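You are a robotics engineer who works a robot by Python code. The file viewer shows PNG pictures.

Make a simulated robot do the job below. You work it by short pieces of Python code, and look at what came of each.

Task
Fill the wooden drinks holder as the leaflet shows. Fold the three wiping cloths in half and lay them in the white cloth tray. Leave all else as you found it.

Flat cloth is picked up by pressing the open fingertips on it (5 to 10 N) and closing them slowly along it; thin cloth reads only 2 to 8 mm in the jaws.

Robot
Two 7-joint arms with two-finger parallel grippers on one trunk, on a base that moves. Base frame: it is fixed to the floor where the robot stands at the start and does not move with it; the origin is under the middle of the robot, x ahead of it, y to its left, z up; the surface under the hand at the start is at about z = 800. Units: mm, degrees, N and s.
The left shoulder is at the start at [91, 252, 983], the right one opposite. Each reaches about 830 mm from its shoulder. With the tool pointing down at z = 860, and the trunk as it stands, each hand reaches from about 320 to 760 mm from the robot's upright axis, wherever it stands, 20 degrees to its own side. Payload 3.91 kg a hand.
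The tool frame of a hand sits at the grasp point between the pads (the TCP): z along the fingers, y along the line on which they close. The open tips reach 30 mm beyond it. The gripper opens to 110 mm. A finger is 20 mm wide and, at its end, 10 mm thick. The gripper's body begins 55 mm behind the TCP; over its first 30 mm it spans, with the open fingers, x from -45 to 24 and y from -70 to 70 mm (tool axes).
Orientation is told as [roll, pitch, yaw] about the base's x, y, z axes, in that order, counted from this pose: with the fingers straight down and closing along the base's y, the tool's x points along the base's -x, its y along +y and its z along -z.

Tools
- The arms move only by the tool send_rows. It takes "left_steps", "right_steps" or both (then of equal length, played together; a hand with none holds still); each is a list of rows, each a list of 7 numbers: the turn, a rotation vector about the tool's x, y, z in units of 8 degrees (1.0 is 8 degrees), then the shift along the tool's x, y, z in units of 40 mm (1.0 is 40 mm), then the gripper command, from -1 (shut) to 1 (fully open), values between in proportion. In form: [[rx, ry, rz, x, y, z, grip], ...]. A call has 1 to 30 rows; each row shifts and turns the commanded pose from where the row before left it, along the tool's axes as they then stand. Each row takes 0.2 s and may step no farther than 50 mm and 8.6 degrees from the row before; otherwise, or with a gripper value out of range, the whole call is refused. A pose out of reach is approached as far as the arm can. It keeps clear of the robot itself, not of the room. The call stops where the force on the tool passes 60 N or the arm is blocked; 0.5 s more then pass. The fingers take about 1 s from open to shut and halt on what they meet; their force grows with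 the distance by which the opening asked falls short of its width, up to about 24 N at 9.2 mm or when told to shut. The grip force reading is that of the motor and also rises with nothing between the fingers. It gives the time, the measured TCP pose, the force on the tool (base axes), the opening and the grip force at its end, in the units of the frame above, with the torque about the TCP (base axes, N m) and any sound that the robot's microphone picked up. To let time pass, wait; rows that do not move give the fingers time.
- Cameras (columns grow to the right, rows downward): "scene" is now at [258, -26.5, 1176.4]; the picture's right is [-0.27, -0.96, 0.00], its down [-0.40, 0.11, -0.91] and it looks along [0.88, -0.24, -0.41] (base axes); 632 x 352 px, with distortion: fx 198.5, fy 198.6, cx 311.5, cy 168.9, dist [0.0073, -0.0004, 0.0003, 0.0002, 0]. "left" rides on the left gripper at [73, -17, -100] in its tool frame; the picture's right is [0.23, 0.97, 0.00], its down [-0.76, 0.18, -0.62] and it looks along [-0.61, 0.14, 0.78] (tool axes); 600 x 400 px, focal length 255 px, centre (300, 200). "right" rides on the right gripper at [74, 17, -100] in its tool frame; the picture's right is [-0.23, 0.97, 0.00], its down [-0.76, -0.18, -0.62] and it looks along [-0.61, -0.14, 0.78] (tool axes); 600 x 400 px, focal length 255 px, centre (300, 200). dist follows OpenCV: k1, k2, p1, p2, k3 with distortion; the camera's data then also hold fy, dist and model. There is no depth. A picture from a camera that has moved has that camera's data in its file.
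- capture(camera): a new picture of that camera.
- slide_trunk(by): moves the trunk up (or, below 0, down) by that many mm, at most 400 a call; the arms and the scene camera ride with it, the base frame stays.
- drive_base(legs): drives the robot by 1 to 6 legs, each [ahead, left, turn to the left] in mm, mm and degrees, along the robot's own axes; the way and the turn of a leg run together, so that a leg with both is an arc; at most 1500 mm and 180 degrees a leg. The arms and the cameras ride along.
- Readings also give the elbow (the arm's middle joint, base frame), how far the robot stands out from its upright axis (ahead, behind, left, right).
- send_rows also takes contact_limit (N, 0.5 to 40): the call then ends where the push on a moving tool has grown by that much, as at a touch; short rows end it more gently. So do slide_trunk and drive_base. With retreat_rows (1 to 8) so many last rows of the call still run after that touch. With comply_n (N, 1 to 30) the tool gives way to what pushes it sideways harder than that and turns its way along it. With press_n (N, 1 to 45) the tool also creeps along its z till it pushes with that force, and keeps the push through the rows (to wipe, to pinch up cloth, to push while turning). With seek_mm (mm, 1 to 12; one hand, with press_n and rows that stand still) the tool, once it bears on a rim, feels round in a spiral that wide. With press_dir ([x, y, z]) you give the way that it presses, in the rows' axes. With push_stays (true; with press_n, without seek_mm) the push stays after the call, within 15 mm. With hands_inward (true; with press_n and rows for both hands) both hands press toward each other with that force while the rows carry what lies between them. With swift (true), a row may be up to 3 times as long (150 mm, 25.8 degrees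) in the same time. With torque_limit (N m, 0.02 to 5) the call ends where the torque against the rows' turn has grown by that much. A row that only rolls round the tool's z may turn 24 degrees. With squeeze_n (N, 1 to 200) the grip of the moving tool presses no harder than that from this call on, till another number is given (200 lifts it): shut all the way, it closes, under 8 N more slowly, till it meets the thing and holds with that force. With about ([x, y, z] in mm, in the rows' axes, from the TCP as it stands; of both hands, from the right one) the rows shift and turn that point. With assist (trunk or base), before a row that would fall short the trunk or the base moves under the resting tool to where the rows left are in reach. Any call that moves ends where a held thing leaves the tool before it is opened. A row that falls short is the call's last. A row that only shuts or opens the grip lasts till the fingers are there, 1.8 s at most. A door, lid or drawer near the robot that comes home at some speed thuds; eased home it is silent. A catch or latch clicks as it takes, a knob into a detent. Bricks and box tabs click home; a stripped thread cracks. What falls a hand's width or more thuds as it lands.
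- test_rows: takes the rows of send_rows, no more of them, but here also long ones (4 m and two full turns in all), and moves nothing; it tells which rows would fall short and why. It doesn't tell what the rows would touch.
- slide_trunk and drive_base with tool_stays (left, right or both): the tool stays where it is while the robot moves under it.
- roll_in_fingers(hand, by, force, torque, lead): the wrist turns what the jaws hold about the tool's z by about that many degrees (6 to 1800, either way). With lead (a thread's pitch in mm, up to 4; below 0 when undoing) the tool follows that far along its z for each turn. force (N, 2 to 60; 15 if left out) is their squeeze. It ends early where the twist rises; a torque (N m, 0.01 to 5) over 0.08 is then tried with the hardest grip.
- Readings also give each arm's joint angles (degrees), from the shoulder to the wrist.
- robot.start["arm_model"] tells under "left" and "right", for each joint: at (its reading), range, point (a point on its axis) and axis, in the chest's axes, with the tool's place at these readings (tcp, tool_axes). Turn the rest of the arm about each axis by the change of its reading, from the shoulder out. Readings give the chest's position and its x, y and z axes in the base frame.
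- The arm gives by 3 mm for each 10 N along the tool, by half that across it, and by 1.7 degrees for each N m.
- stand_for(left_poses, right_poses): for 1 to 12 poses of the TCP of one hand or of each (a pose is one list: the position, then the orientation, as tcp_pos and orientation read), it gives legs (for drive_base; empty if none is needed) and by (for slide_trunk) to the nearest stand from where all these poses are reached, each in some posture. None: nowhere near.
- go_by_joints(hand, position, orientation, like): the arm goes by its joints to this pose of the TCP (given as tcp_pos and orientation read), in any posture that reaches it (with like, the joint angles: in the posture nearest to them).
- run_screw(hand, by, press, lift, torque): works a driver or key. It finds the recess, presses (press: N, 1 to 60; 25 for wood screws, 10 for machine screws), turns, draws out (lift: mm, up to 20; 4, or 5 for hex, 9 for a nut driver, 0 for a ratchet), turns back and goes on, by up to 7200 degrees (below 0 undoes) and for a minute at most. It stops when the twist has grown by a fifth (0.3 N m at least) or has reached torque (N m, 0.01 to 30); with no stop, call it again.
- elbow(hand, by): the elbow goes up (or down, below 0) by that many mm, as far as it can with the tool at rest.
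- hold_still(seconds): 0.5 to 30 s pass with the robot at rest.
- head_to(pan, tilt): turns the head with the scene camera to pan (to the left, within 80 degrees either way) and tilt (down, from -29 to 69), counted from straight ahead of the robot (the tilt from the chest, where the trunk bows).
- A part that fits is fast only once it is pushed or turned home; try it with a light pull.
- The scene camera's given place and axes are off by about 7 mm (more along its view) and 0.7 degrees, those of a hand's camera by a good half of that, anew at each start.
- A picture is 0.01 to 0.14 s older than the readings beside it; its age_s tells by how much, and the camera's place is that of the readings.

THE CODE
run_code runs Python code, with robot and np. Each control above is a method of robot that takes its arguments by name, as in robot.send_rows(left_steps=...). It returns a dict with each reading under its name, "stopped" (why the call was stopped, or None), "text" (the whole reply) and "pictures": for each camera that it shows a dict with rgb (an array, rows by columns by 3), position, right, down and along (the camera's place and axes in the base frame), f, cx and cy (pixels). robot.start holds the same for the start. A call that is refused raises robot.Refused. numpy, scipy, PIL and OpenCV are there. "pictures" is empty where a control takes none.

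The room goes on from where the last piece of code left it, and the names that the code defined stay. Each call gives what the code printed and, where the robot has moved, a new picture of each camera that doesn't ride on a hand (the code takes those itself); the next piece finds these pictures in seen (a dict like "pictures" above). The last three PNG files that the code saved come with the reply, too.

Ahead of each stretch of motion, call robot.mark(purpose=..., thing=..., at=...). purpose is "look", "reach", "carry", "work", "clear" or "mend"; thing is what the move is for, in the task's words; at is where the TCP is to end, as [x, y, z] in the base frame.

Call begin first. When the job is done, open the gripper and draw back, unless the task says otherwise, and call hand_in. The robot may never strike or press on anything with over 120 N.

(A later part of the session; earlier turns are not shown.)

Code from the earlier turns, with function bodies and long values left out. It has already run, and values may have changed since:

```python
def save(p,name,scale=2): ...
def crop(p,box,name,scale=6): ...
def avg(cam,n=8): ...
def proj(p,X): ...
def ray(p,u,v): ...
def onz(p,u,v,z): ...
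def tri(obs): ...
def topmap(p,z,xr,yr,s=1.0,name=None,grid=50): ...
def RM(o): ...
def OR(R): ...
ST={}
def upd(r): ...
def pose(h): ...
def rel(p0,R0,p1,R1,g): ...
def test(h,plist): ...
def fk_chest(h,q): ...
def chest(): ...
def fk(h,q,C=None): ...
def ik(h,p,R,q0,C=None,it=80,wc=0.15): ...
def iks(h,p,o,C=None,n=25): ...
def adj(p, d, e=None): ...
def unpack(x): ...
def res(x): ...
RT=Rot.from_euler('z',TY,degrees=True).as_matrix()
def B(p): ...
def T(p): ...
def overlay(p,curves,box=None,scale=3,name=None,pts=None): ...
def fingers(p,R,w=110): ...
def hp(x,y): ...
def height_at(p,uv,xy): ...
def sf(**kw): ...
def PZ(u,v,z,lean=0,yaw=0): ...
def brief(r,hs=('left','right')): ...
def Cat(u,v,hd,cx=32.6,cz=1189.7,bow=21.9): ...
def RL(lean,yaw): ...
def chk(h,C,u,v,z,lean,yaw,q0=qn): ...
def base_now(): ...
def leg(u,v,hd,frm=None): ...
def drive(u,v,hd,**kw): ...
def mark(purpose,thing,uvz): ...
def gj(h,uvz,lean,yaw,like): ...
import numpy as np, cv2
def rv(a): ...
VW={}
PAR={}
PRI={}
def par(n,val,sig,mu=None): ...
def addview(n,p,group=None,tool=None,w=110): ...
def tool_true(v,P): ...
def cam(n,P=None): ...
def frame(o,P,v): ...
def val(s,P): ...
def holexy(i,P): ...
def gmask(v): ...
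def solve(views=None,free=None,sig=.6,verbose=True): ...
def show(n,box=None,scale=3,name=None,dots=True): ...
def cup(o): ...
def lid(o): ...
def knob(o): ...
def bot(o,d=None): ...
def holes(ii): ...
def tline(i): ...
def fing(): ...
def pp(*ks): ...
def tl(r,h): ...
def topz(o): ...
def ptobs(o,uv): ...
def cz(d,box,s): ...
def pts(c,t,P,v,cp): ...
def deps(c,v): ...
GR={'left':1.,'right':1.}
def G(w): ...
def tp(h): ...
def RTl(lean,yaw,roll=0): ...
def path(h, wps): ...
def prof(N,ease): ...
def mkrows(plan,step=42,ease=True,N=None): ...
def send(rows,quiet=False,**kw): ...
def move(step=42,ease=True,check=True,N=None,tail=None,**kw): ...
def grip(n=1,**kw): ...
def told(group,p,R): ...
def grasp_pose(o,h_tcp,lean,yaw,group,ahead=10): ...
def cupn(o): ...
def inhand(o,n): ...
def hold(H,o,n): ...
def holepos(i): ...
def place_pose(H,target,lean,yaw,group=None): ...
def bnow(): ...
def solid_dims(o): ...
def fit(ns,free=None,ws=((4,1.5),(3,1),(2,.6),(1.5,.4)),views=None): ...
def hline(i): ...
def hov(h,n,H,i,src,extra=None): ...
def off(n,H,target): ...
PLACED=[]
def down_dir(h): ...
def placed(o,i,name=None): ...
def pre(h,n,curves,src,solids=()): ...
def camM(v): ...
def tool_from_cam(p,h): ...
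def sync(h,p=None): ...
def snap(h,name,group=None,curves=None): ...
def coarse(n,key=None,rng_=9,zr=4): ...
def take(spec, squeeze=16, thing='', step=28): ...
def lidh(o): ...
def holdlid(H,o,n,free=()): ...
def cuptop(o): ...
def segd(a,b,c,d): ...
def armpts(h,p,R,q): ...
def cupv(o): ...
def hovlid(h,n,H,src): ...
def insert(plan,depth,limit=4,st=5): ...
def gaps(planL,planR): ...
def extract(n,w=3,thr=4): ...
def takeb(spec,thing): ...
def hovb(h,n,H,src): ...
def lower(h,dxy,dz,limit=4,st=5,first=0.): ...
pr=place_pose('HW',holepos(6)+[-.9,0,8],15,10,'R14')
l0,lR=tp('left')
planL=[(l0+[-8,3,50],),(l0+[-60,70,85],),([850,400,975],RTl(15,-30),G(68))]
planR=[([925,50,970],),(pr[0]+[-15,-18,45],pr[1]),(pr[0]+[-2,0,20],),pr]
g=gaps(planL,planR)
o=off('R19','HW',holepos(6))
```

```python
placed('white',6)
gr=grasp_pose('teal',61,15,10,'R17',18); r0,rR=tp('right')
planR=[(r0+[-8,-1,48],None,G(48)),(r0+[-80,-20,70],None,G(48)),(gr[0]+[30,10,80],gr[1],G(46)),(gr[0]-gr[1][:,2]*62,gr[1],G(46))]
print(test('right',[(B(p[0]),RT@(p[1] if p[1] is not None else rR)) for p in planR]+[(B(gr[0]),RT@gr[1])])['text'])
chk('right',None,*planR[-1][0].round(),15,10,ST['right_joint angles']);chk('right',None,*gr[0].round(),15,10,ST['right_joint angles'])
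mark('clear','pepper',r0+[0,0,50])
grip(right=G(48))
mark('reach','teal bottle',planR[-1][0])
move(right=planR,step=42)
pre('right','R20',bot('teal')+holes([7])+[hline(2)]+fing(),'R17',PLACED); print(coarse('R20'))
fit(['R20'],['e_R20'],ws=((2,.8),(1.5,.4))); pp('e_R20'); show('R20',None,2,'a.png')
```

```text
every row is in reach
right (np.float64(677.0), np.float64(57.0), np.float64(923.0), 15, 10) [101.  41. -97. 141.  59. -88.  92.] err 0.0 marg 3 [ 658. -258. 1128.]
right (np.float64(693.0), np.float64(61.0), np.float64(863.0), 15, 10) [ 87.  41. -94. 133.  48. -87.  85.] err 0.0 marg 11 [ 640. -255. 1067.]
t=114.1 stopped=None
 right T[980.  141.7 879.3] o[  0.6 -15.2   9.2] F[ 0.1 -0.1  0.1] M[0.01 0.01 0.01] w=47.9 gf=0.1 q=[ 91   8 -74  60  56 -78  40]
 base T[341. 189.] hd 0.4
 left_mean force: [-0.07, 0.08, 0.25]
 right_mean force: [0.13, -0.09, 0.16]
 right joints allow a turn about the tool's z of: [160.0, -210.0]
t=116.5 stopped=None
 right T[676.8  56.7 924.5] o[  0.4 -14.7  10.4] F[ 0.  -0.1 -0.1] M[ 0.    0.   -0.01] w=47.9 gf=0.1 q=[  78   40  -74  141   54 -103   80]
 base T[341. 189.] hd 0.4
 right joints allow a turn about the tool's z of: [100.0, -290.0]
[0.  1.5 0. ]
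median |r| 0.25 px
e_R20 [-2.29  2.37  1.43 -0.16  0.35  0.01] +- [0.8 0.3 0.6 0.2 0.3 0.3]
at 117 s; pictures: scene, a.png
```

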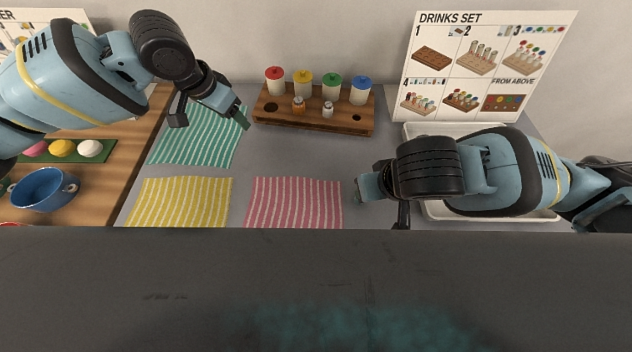

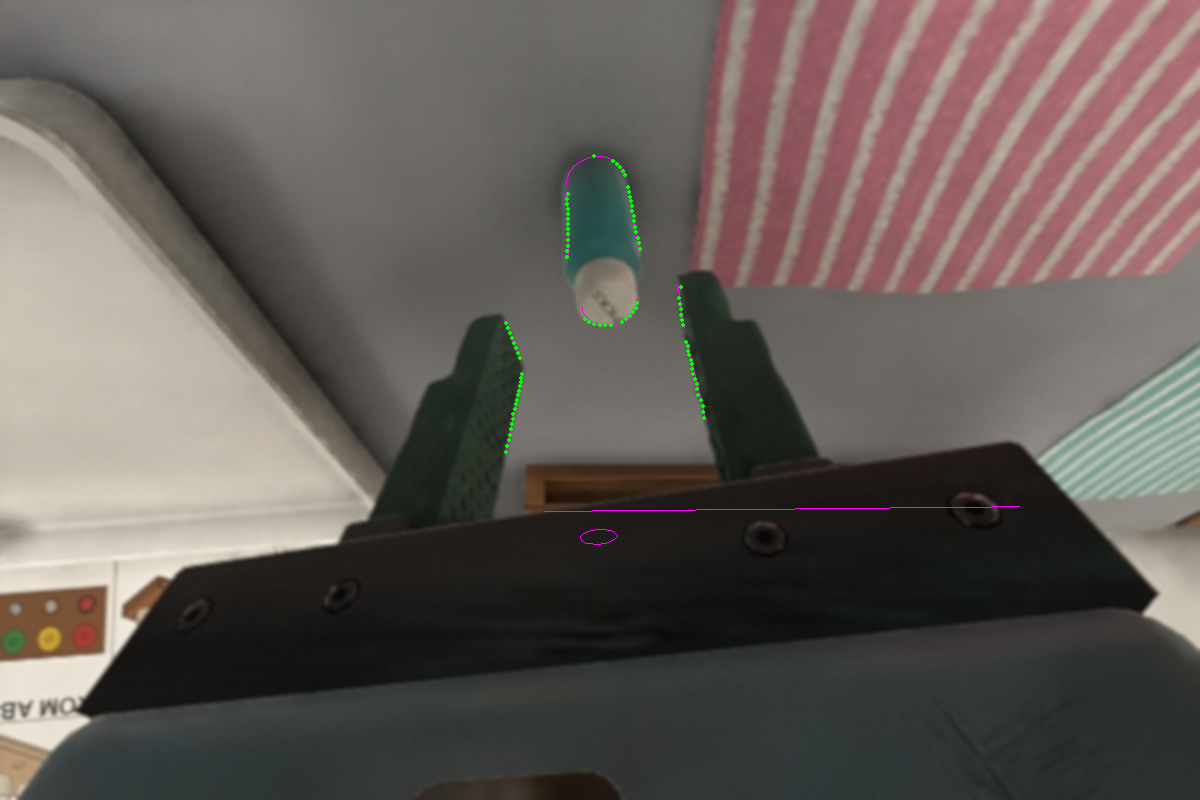

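```python
PAR['d_teal'][:2]=[13.3,9.8]; print(coarse('R20',None,3,0)); fit(['R20'],['e_R20'],ws=((2,.8),(1.5,.4))); pp('e_R20'); show('R20',(250,60,350,180),6,'a.png')
takeb(dict(right=('teal',62,10,'R20','HT')),'teal bottle')
```

```text
[-0.75 -0.75  0.  ]
median |r| 0.25 px
e_R20 [-1.66  2.72  2.14  0.17  0.65  0.01] +- [0.8 0.2 0.5 0.1 0.3 0.3]
median |r| 0.23 px
d_teal [13.4  9.6 69.2 52. ] +- [0.1 0.2 0.4 0. ]
e_R20 [-3.13  3.4   0.19 -0.05  0.04 -0.57] +- [0.7 0.1 0.7 0.1 0.2 0.3]
in hand [10.7 -1.2 59. ]
t=119.1 stopped=None
 right T[690.6  62.5 863.9] o[  0. -16.  10.] F[-0.1 -0.1  0. ] M[ 0.02 -0.01  0.  ] w=26.0 gf=14.3 q=[ 74  40 -81 134  42 -95  78]
 base T[341. 189.] hd 0.4
 left_mean force: [-0.19, -0.09, -0.26]
 right_mean force: [-0.01, -0.14, 0.01]
 right joints allow a turn about the tool's z of: [120.0, -290.0]
median |r| 0.11 px
HT [10.7  0.  58.8  0.   0. ] [10.6 -0.7 58.8 -1.3  0.1]
at 119 s; pictures: scene, a.png, right.png
```

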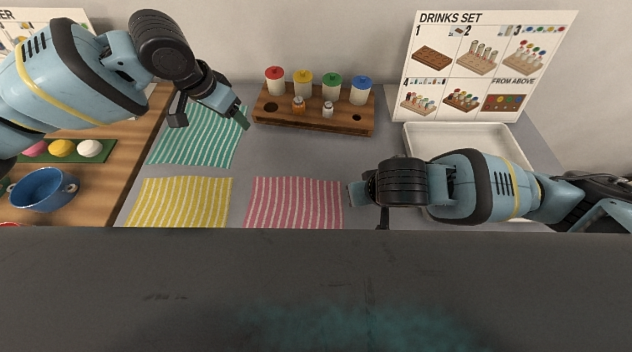

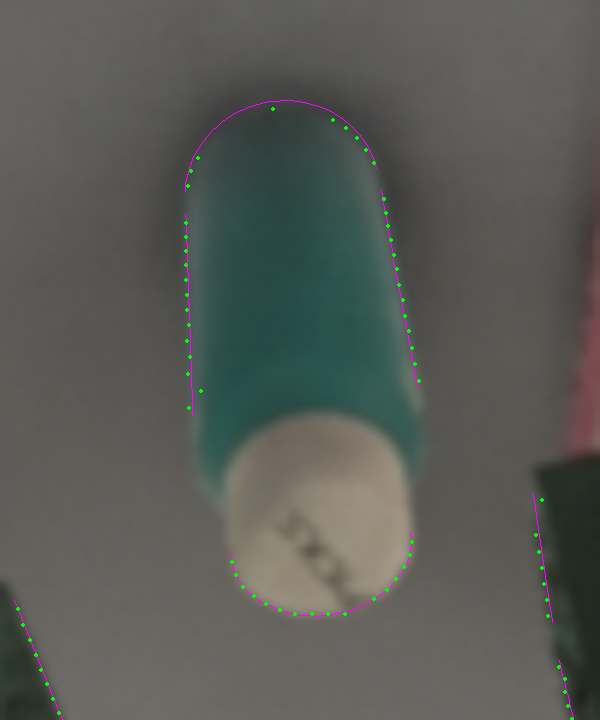

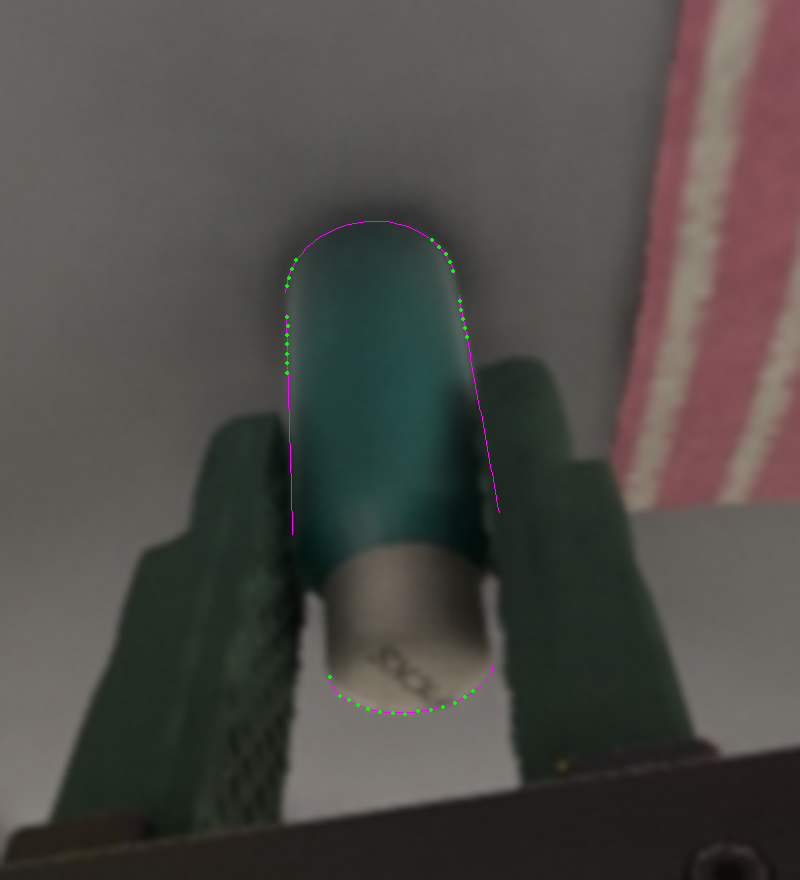

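```python
pr=place_pose('HT',holepos(7)+[-.5,0,8],15,10,'R19'); r0,rR=tp('right')
mark('carry','teal bottle into the rightmost front hole',pr[0]-[0,0,31])
move(right=[(r0+[5,0,40],),(r0+[80,-3,82],),(pr[0]+[-45,0,42],pr[1]),(pr[0]+[-3,0,18],),pr],step=42)
hovb('right','R21','HT','R19'); print(coarse('R21',None,4,2))
for w,sg in ((2,.8),(1.5,.4),(1.5,.4)): extract('R21',w,2); solve(['R21'],['e_R21','HT'],sig=sg)
o=off('R21','HT',holepos(7)); pp('e_R21','HT')
show('R21',(0,0,600,280),2,'a.png');show('R21',(240,70,350,180),8,'b.png');crop(VW['R21'],(240,70,350,180),'c.png',8)
```

```text
t=121.6 stopped=None
 right T[965.7  45.6 906.7] o[  1.3 -16.3   9.1] F[ 0.   0.  -0.4] M[0.01 0.   0.  ] w=26.0 gf=14.5 q=[ 89  25 -70  77  59 -81  39]
 base T[341. 189.] hd 0.4
 right joints allow a turn about the tool's z of: [180.0, -210.0]
[-1.   0.5  0. ]
median |r| 0.18 px
median |r| 0.16 px
median |r| 0.13 px
R21 held-target [ 0.09 -0.02  7.78] tilt [-0.48 -0.01]
e_R21 [-3.25  5.27  1.51 -0.05  0.12  0.57] +- [0.2 0.2 0.3 0.1 0.2 0. ]
HT [11.  -0.7 59.1 -1.3 -0.5] +- [0.1 0.1 0.4 0.1 0.5]
at 122 s; pictures: scene, a.png, b.png, c.png
```

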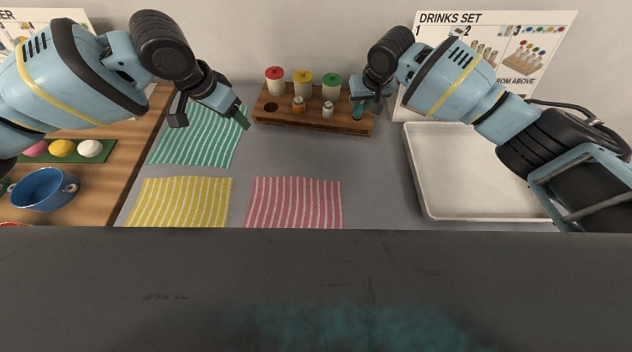

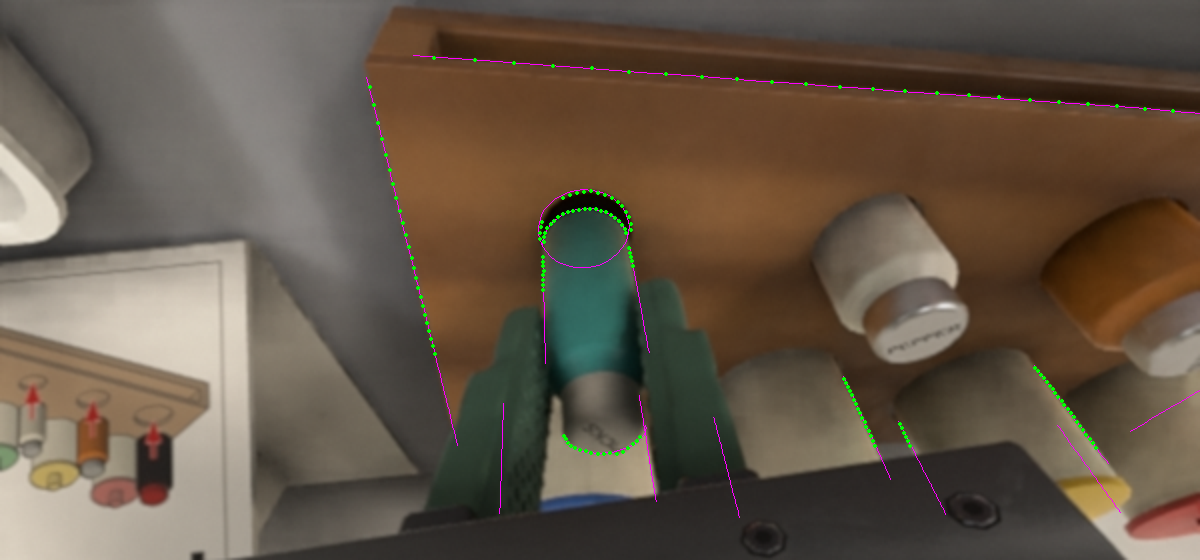

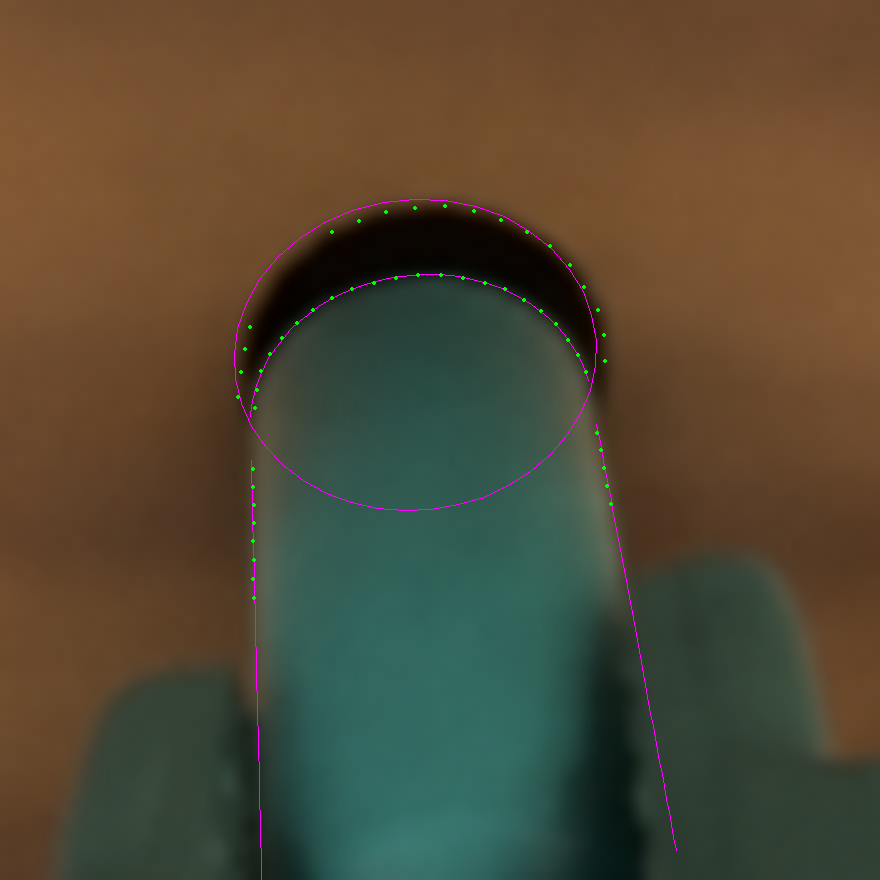

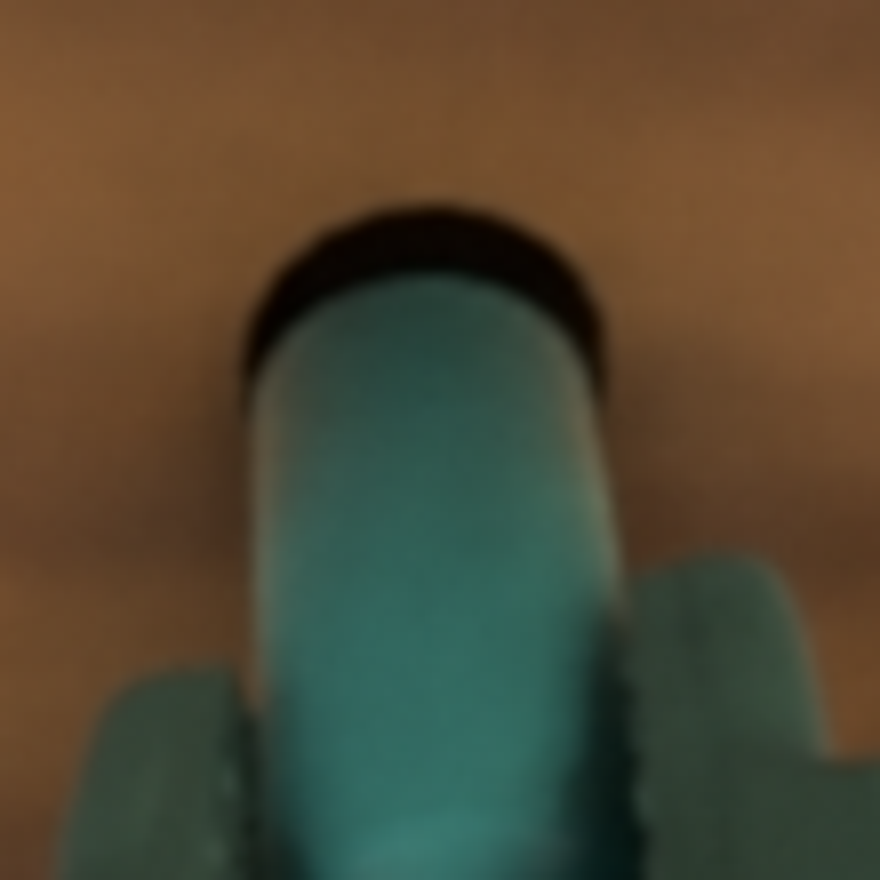

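```python
lower('right',[-1.4,0.5],31,first=-1)
```

```text
t=123.8 stopped=stopped in row 8 (right hand): the force on the tool changed by as much as was asked; the commanded pose now lies on the row's line, as far along as the tool got
 right T[964.   45.6 880. ] o[  1.3 -16.3   9. ] F[-0.1 -0.  -0.1] M[ 0.01 -0.02  0.  ] w=25.8 gf=13.6 q=[ 87  25 -70  76  57 -79  39]
 base T[341. 189.] hd 0.4
 right joints allow a turn about the tool's z of: [180.0, -220.0]
 stopped in row 8 (right hand): the force on the tool changed by as much as was asked; the commanded pose now lies on the row's line, as far along as the tool got
moved [ -1.7  -0.3 -26.7]
at 124 s; pictures: scene
```

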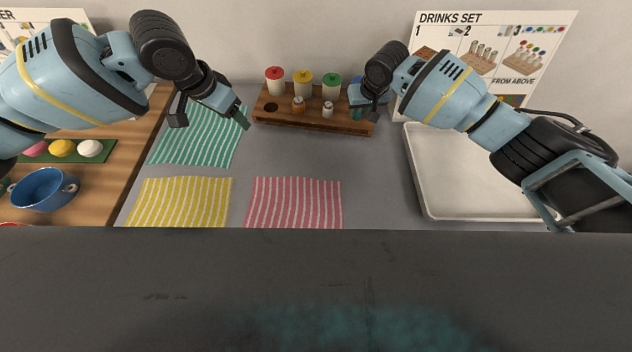

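```python
placed('teal',7)
P4=np.array([150,-200,0.]); sh=bnow()-P4
gl=grasp_pose('soy',66,15,-45,'L1',18); readyL=(gl[0]-gl[1][:,2]*85+sh,gl[1],G(68)); r0,rR=tp('right')
planL=[([790,260,975],),readyL]
planR=[(r0+[-8,-1,52],None,G(42)),(r0+[-70,-35,85],None,G(42)),([810,-190,985],RTl(5,25),G(42))]
g=gaps(planL,planR); print(g); assert min(g)>180
mark('clear','teal bottle',r0+[0,0,50])
grip(right=G(42))
mark('reach','soy bottle',gl[0]-gl[1][:,2]*85)
move(left=planL,right=planR,step=42)
snap('scene','S8')
drive(150,-200,0)
pre('left','L20',bot('soy')+fing(),'L1'); print(coarse('L20'))
for w,sg in ((2,.8),(1.5,.4),(1.5,.4)): extract('L20',w,2.5); solve(['L20'],['e_L20','d_soy'][:1],sig=sg)
pp('e_L20'); show('L20',(200,20,420,240),4,'a.png'); crop(VW['S8'],(230,50,400,150),'b.png',7)
```

```text
[372, 346, 320, 301, 287, 279, 274, 275, 280, 291, 307]
t=124.4 stopped=None
 right T[964.   45.6 880. ] o[  1.3 -16.3   9. ] F[-0.1 -0.2  0.1] M[ 0.01 -0.01  0.  ] w=42.0 gf=0.1 q=[ 87  25 -70  76  57 -79  39]
 base T[341. 189.] hd 0.4
 left_mean force: [-0.13, 0.2, -0.12]
 right_mean force: [-0.16, 0.02, 0.0]
 right joints allow a turn about the tool's z of: [180.0, -220.0]
t=126.9 stopped=None
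 left T[713.2  98.7 953.3] o[ -0.4 -14.7 -44.8] F[-0.   0.8  0.1] M[-0.11 -0.   -0.03] w=66.9 gf=0.1 q=[ 94   4 -82 108  63 -92  55]
 right T[ 810.5 -190.2  984.8] o[ 0.3 -4.9 25.1] F[-0.3 -0.6 -0.3] M[ 0.09 -0.05  0.02] w=42.0 gf=0.1 q=[ 86  68 -61 108  82 -94  12]
 base T[341. 189.] hd 0.4
 left joints allow a turn about the tool's z of: [230.0, -130.0]
 right joints allow a turn about the tool's z of: [160.0, -180.0]
t=130.9 stopped=None
 left T[ 524.1 -289.8  952.9] o[ -0.5 -14.8 -44.7] F[-0.5 -0.3 -0.5] M[ 0.04 -0.09  0.01] w=66.9 gf=0.0 q=[ 94   4 -82 108  63 -92  55]
 right T[ 621.8 -578.7  984.8] o[ 0.2 -4.9 25.1] F[-0.1 -0.7 -0.7] M[ 0.11 -0.04  0.04] w=42.0 gf=0.0 q=[ 86  68 -61 108  82 -94  12]
 base T[ 154. -200.] hd 0.4
[0.   0.75 0.  ]
median |r| 0.33 px
median |r| 0.28 px
median |r| 0.25 px
e_L20 [-3.29 -2.02 -1.53 -0.03 -0.17 -0.02] +- [0.6 0.5 0.4 0.2 0.2 0.3]
at 131 s; pictures: scene, a.png, b.png
```

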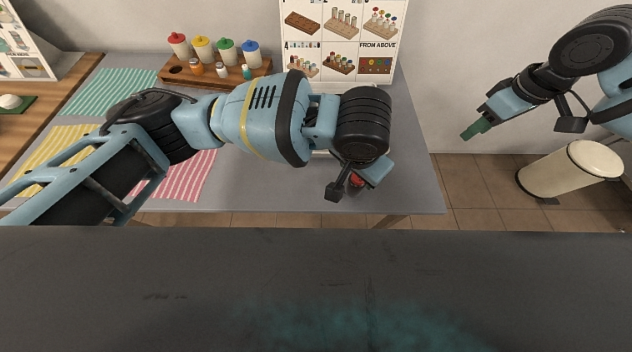

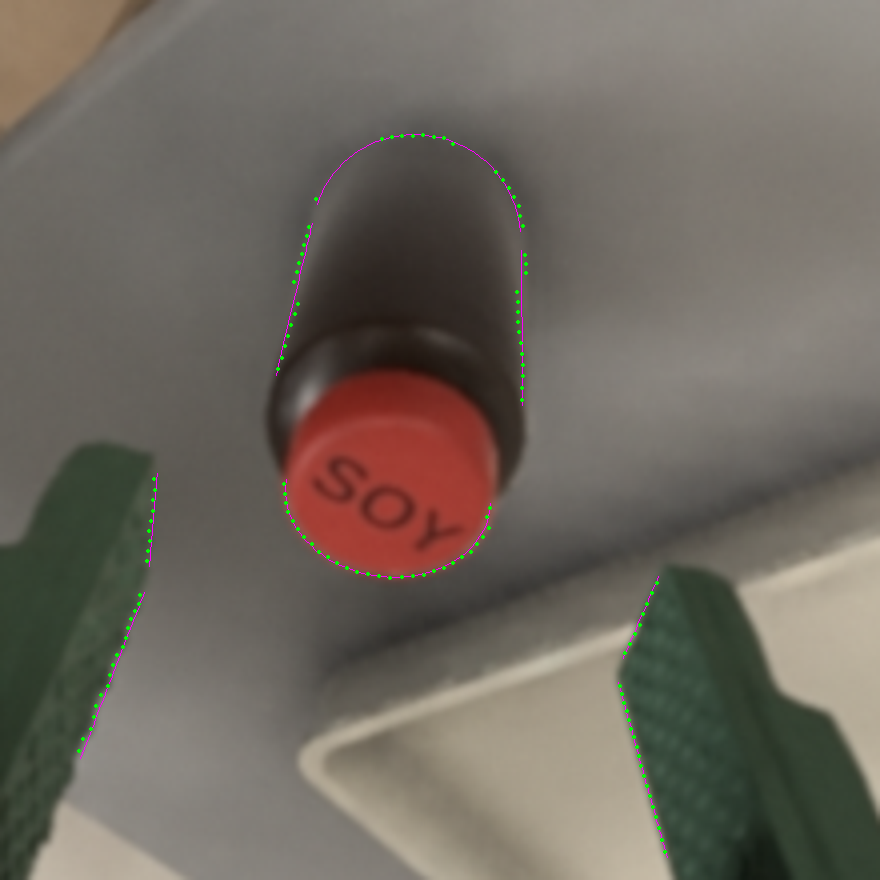

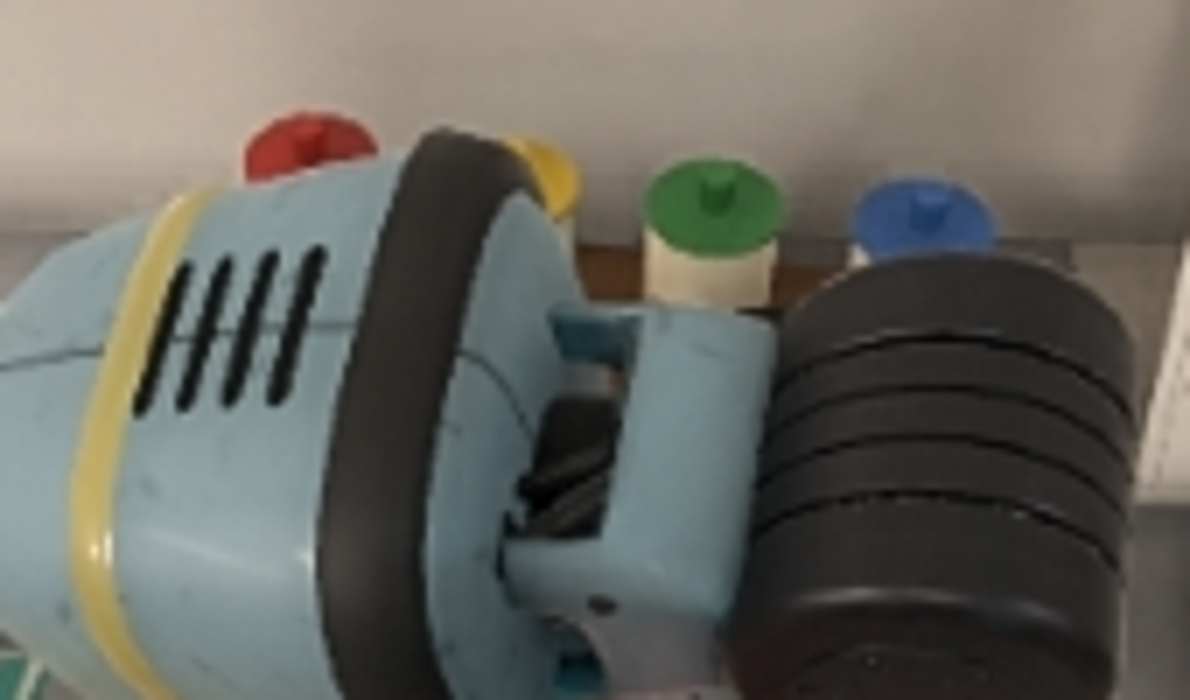

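```python
PAR['d_soy'][0]=23.7; PRI['d_soy'][0][0]=23.7; PRI['d_soy'][1][0]=.1
takeb(dict(left=('soy',66,-45,'L20','HSo')),'soy bottle')
ZT=PAR['zt'][0]
topmap(cam('S3'),ZT+1,(440,1160),(-520,760),1.2,'m3.png',50)
topmap(cam('S4'),ZT+1,(440,1160),(-520,760),1.2,'m4.png',50)
```

```text
median |r| 0.25 px
d_soy [23.6 17.5 86.1 65. ] +- [0.1 0.2 0.4 0. ]
e_L20 [-6.16 -0.87  2.91  0.35 -0.41  0.14] +- [0.3 0.2 0.5 0.1 0.1 0.3]
in hand [10.9  1.3 70.3]
t=133.6 stopped=None
 left T[ 536.9 -305.   872.2] o[  0.  -15.  -44.8] F[-0.3  0.3 -0.2] M[-0.03 -0.07 -0.01] w=47.3 gf=14.2 q=[ 87   2 -89 100  54 -84  51]
 base T[ 154. -200.] hd 0.4
 left_mean force: [-0.16, 0.25, -0.11]
 right_mean force: [-0.59, -0.54, -0.47]
 left joints allow a turn about the tool's z of: [240.0, -150.0]
median |r| 0.40 px
HSo [11.   0.  70.2  0.   0. ] [11.2 -0.2 70.1  0.5 -0.2]
at 134 s; pictures: scene, left.png, m3.png, m4.png
```

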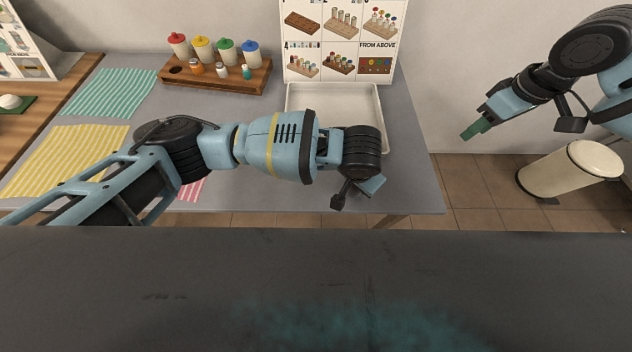

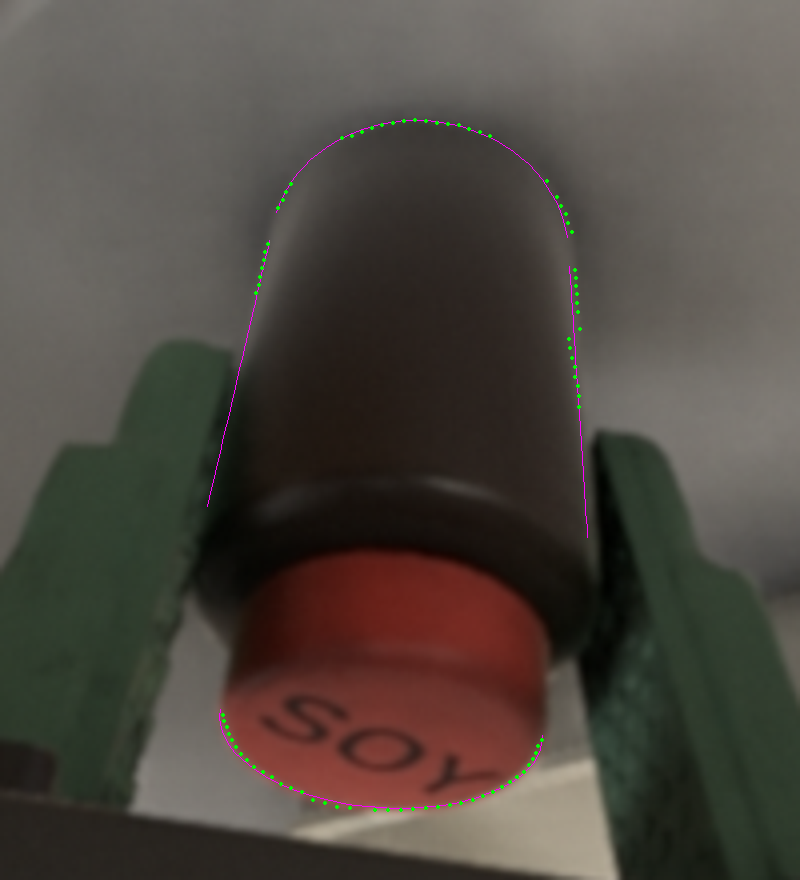

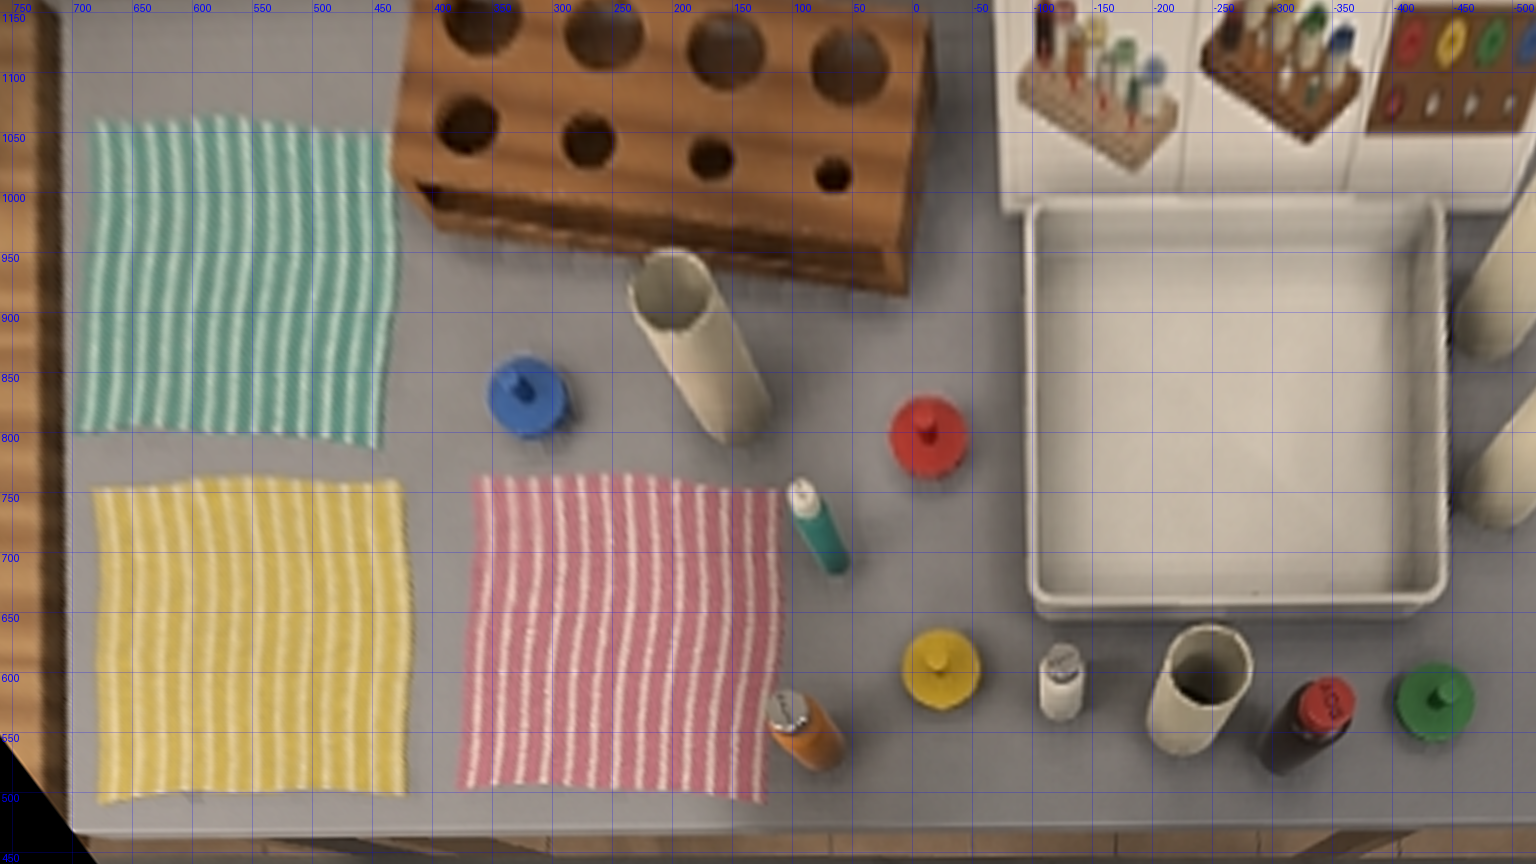

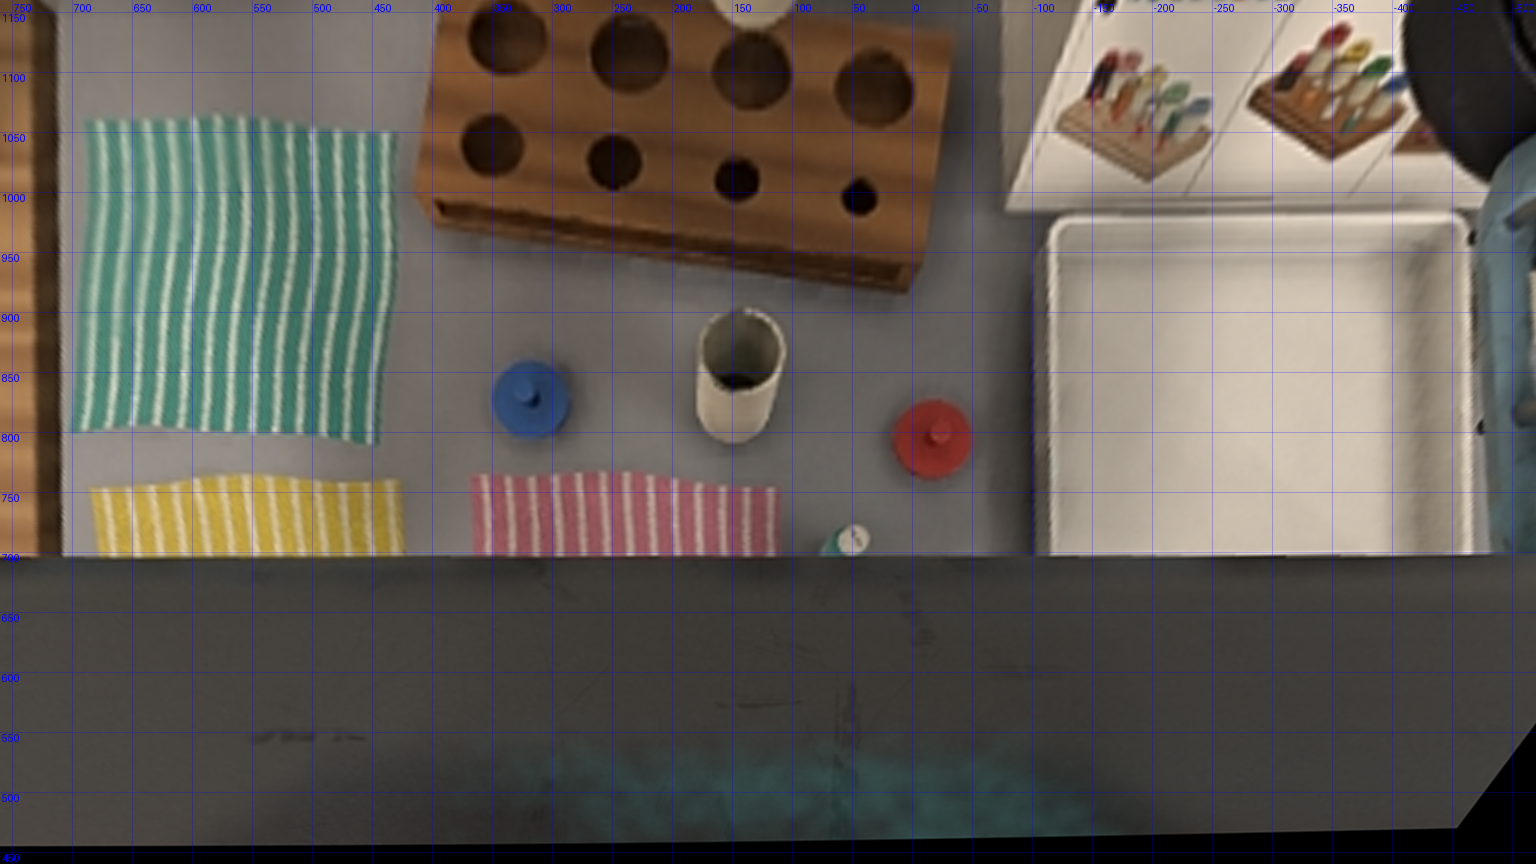

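```python
PAR['d_soy'][0]=24.0; PAR['HSo'][:]=[13,0,66.5,0,0]; PRI['HSo'][0][:]=PAR['HSo']; PRI['HSo'][1][:]=[2,.5,.2,.4,.4]
PRI['d_soy'][1][:]=[.05,1,3,.01]
for w,sg in ((3,1),(2,.6),(1.5,.4)): extract('HSo_g',w,3); solve(['HSo_g'],['HSo','d_soy'],sig=sg)
pp('HSo','d_soy')
H3=np.array([345,230,0.]); sh=H3-bnow()
pl=place_pose('HSo',holepos(4)+[-.5,0,9],15,-20,'L19'); l0,lR=tp('left')
mark('carry','soy bottle into the leftmost front hole',pl[0]-[0,0,32])
move(left=[(l0+[0,0,55],),(l0+[80,60,112],),(pl[0]+[-30,0,75]-sh,pl[1])])
drive(345,230,0)
move(left=[(pl[0]+[-3,0,25],pl[1]),pl],step=26)
hovb('left','L21','HSo','L19'); print(coarse('L21',None,4,2))
for w,sg in ((2,.8),(1.5,.4),(1.5,.4)): extract('L21',w,2.5); solve(['L21'],['e_L21','HSo'],sig=sg)
o=off('L21','HSo',holepos(4)); pp('e_L21','HSo')
show('L21',(0,0,600,280),2,'a.png');show('L21',(240,40,380,180),7,'b.png');crop(VW['L21'],(240,40,380,180),'c.png',7)
```

```text
median |r| 0.37 px
median |r| 0.25 px
median |r| 0.23 px
HSo [11.9 -0.2 66.5 -0.  -0.1] +- [0.1 0.1 0.2 0.3 0.3]
d_soy [23.7 17.4 83.9 65. ] +- [0.  0.4 0.3 0. ]
t=136.4 stopped=None
 left T[786.9 -86.4 992.8] o[  0.3 -15.  -20. ] F[-0.1 -0.  -2.1] M[ 0.   -0.03 -0.01] w=47.3 gf=14.3 q=[101  20 -73  72  69 -86  29]
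 base T[ 154. -200.] hd 0.4
 left joints allow a turn about the tool's z of: [200.0, -180.0]
t=140.7 stopped=None
 left T[977.2 339.6 992.8] o[  0.3 -15.  -20.5] F[-0.6 -0.1 -2.1] M[-0.01 -0.09 -0.01] w=47.3 gf=14.5 q=[101  20 -73  72  69 -86  29]
 right T[ 807.8 -151.4  984.6] o[ 0.2 -4.9 24.5] F[-0.2 -0.6 -0.6] M[ 0.09 -0.03  0.02] w=42.0 gf=0.0 q=[ 86  68 -61 108  82 -94  12]
 base T[343. 228.] hd 0.0
t=142.2 stopped=None
 left T[1006.2  344.3  918.9] o[  0.4 -15.1 -20.1] F[-0.3  0.1 -1.6] M[-0.01 -0.03 -0.01] w=47.3 gf=14.1 q=[ 96  15 -74  59  65 -78  22]
 base T[343. 228.] hd 0.0
 left joints allow a turn about the tool's z of: [190.0, -180.0]
[-0.25  0.5   0.  ]
median |r| 0.16 px
median |r| 0.14 px
median |r| 0.13 px
L21 held-target [-0.74 -0.08  9.57] tilt [-0.31  0.03]
e_L21 [-3.26 -3.26 -1.1   0.09  0.01 -0.38] +- [0.2 0.2 0.3 0.1 0.2 0. ]
HSo [12.1 -0.2 66.6 -0.1 -0.4] +- [0.1 0.1 0.1 0.2 0.2]
at 142 s; pictures: scene, a.png, b.png, c.png
```

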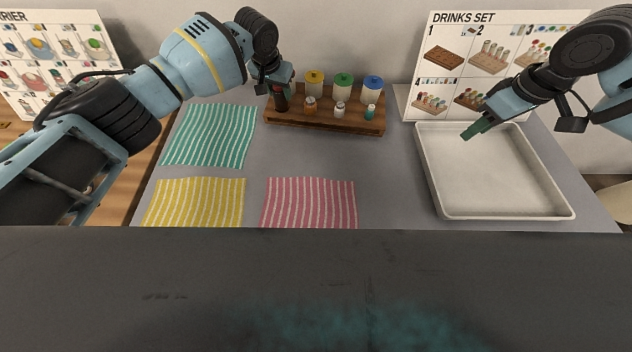

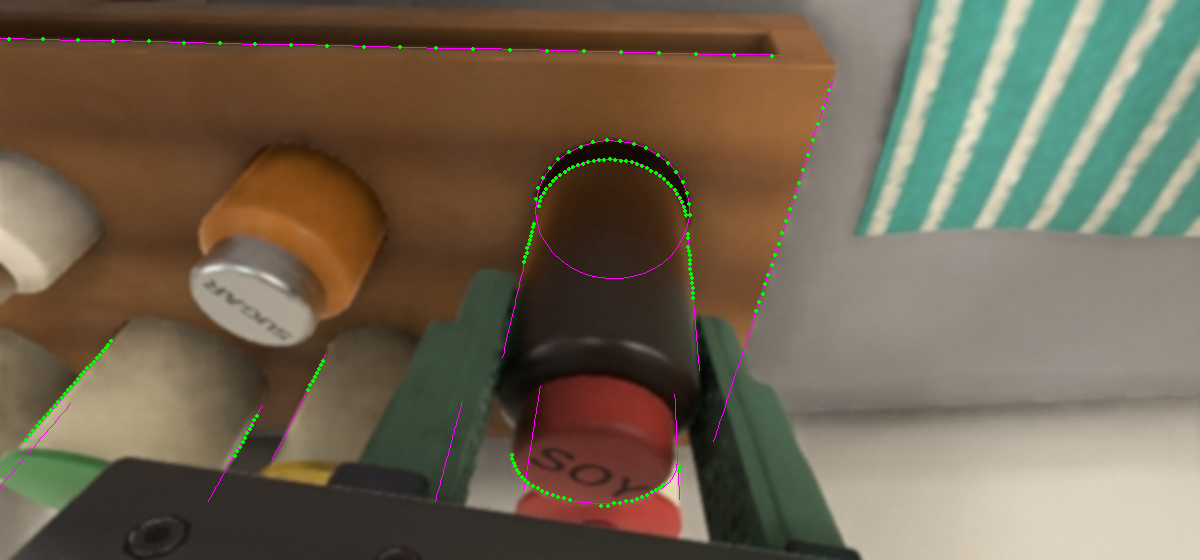

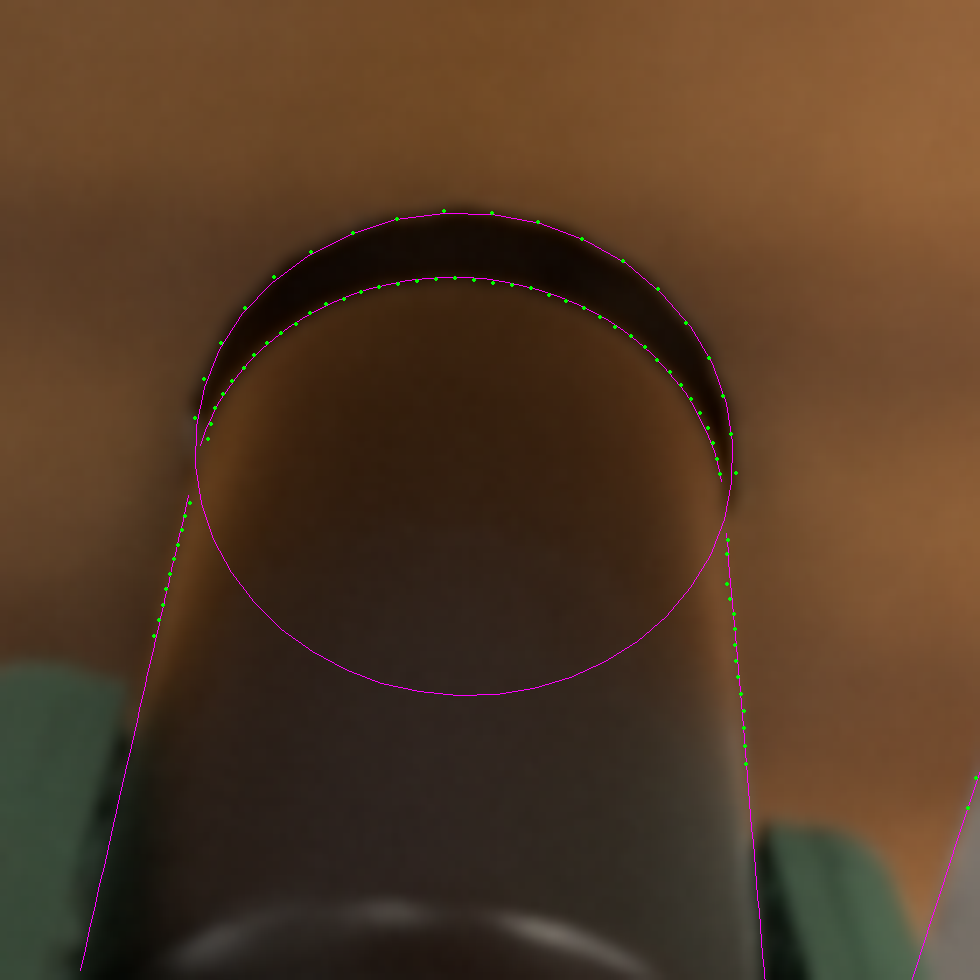

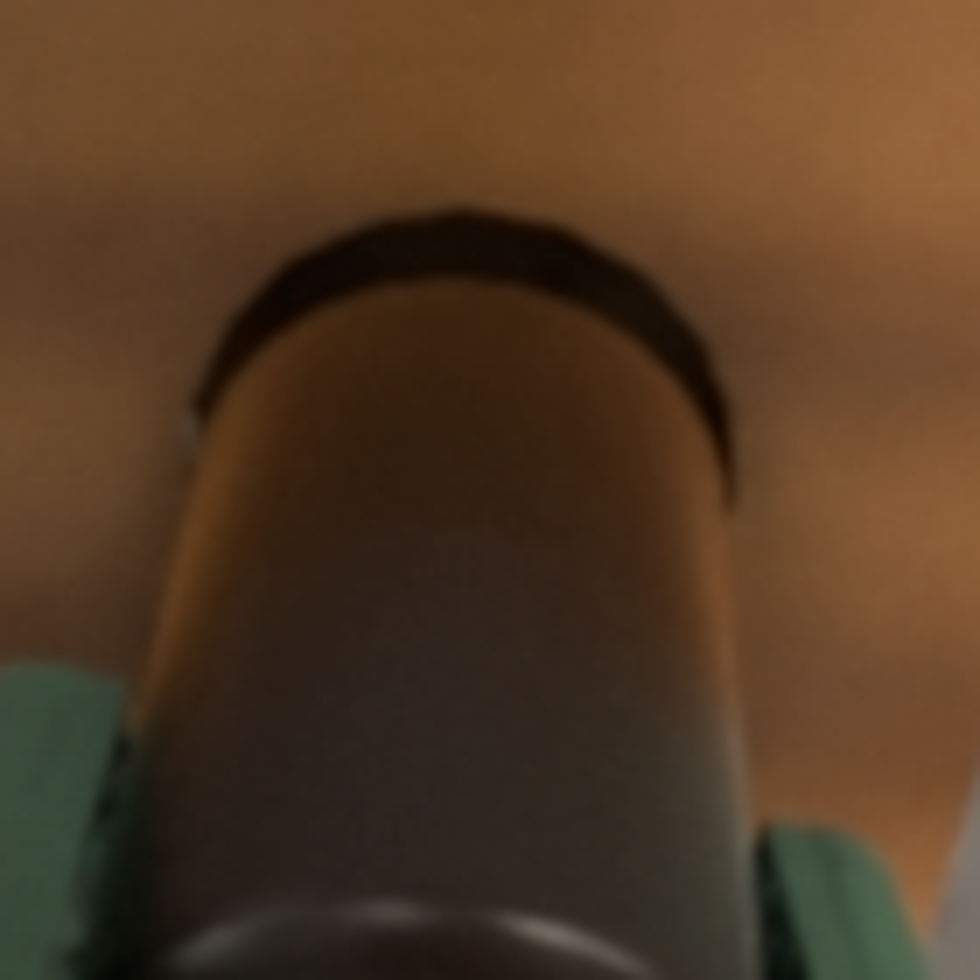

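```python
lower('left',[-0.1,0.1],31,first=-4)
```

```text
t=144.5 stopped=stopped in row 8 (left hand): the force on the tool changed by as much as was asked; the commanded pose now lies on the row's line, as far along as the tool got
 left T[1006.3  344.7  888. ] o[  0.3 -15.1 -20. ] F[-0.1 -0.1 -0.4] M[ 0.01 -0.04  0.01] w=47.3 gf=14.4 q=[ 93  14 -74  57  64 -75  21]
 base T[343. 228.] hd 0.0
 left joints allow a turn about the tool's z of: [190.0, -180.0]
 stopped in row 8 (left hand): the force on the tool changed by as much as was asked; the commanded pose now lies on the row's line, as far along as the tool got
moved [  0.2   0.3 -30.7]
at 145 s; pictures: scene
```

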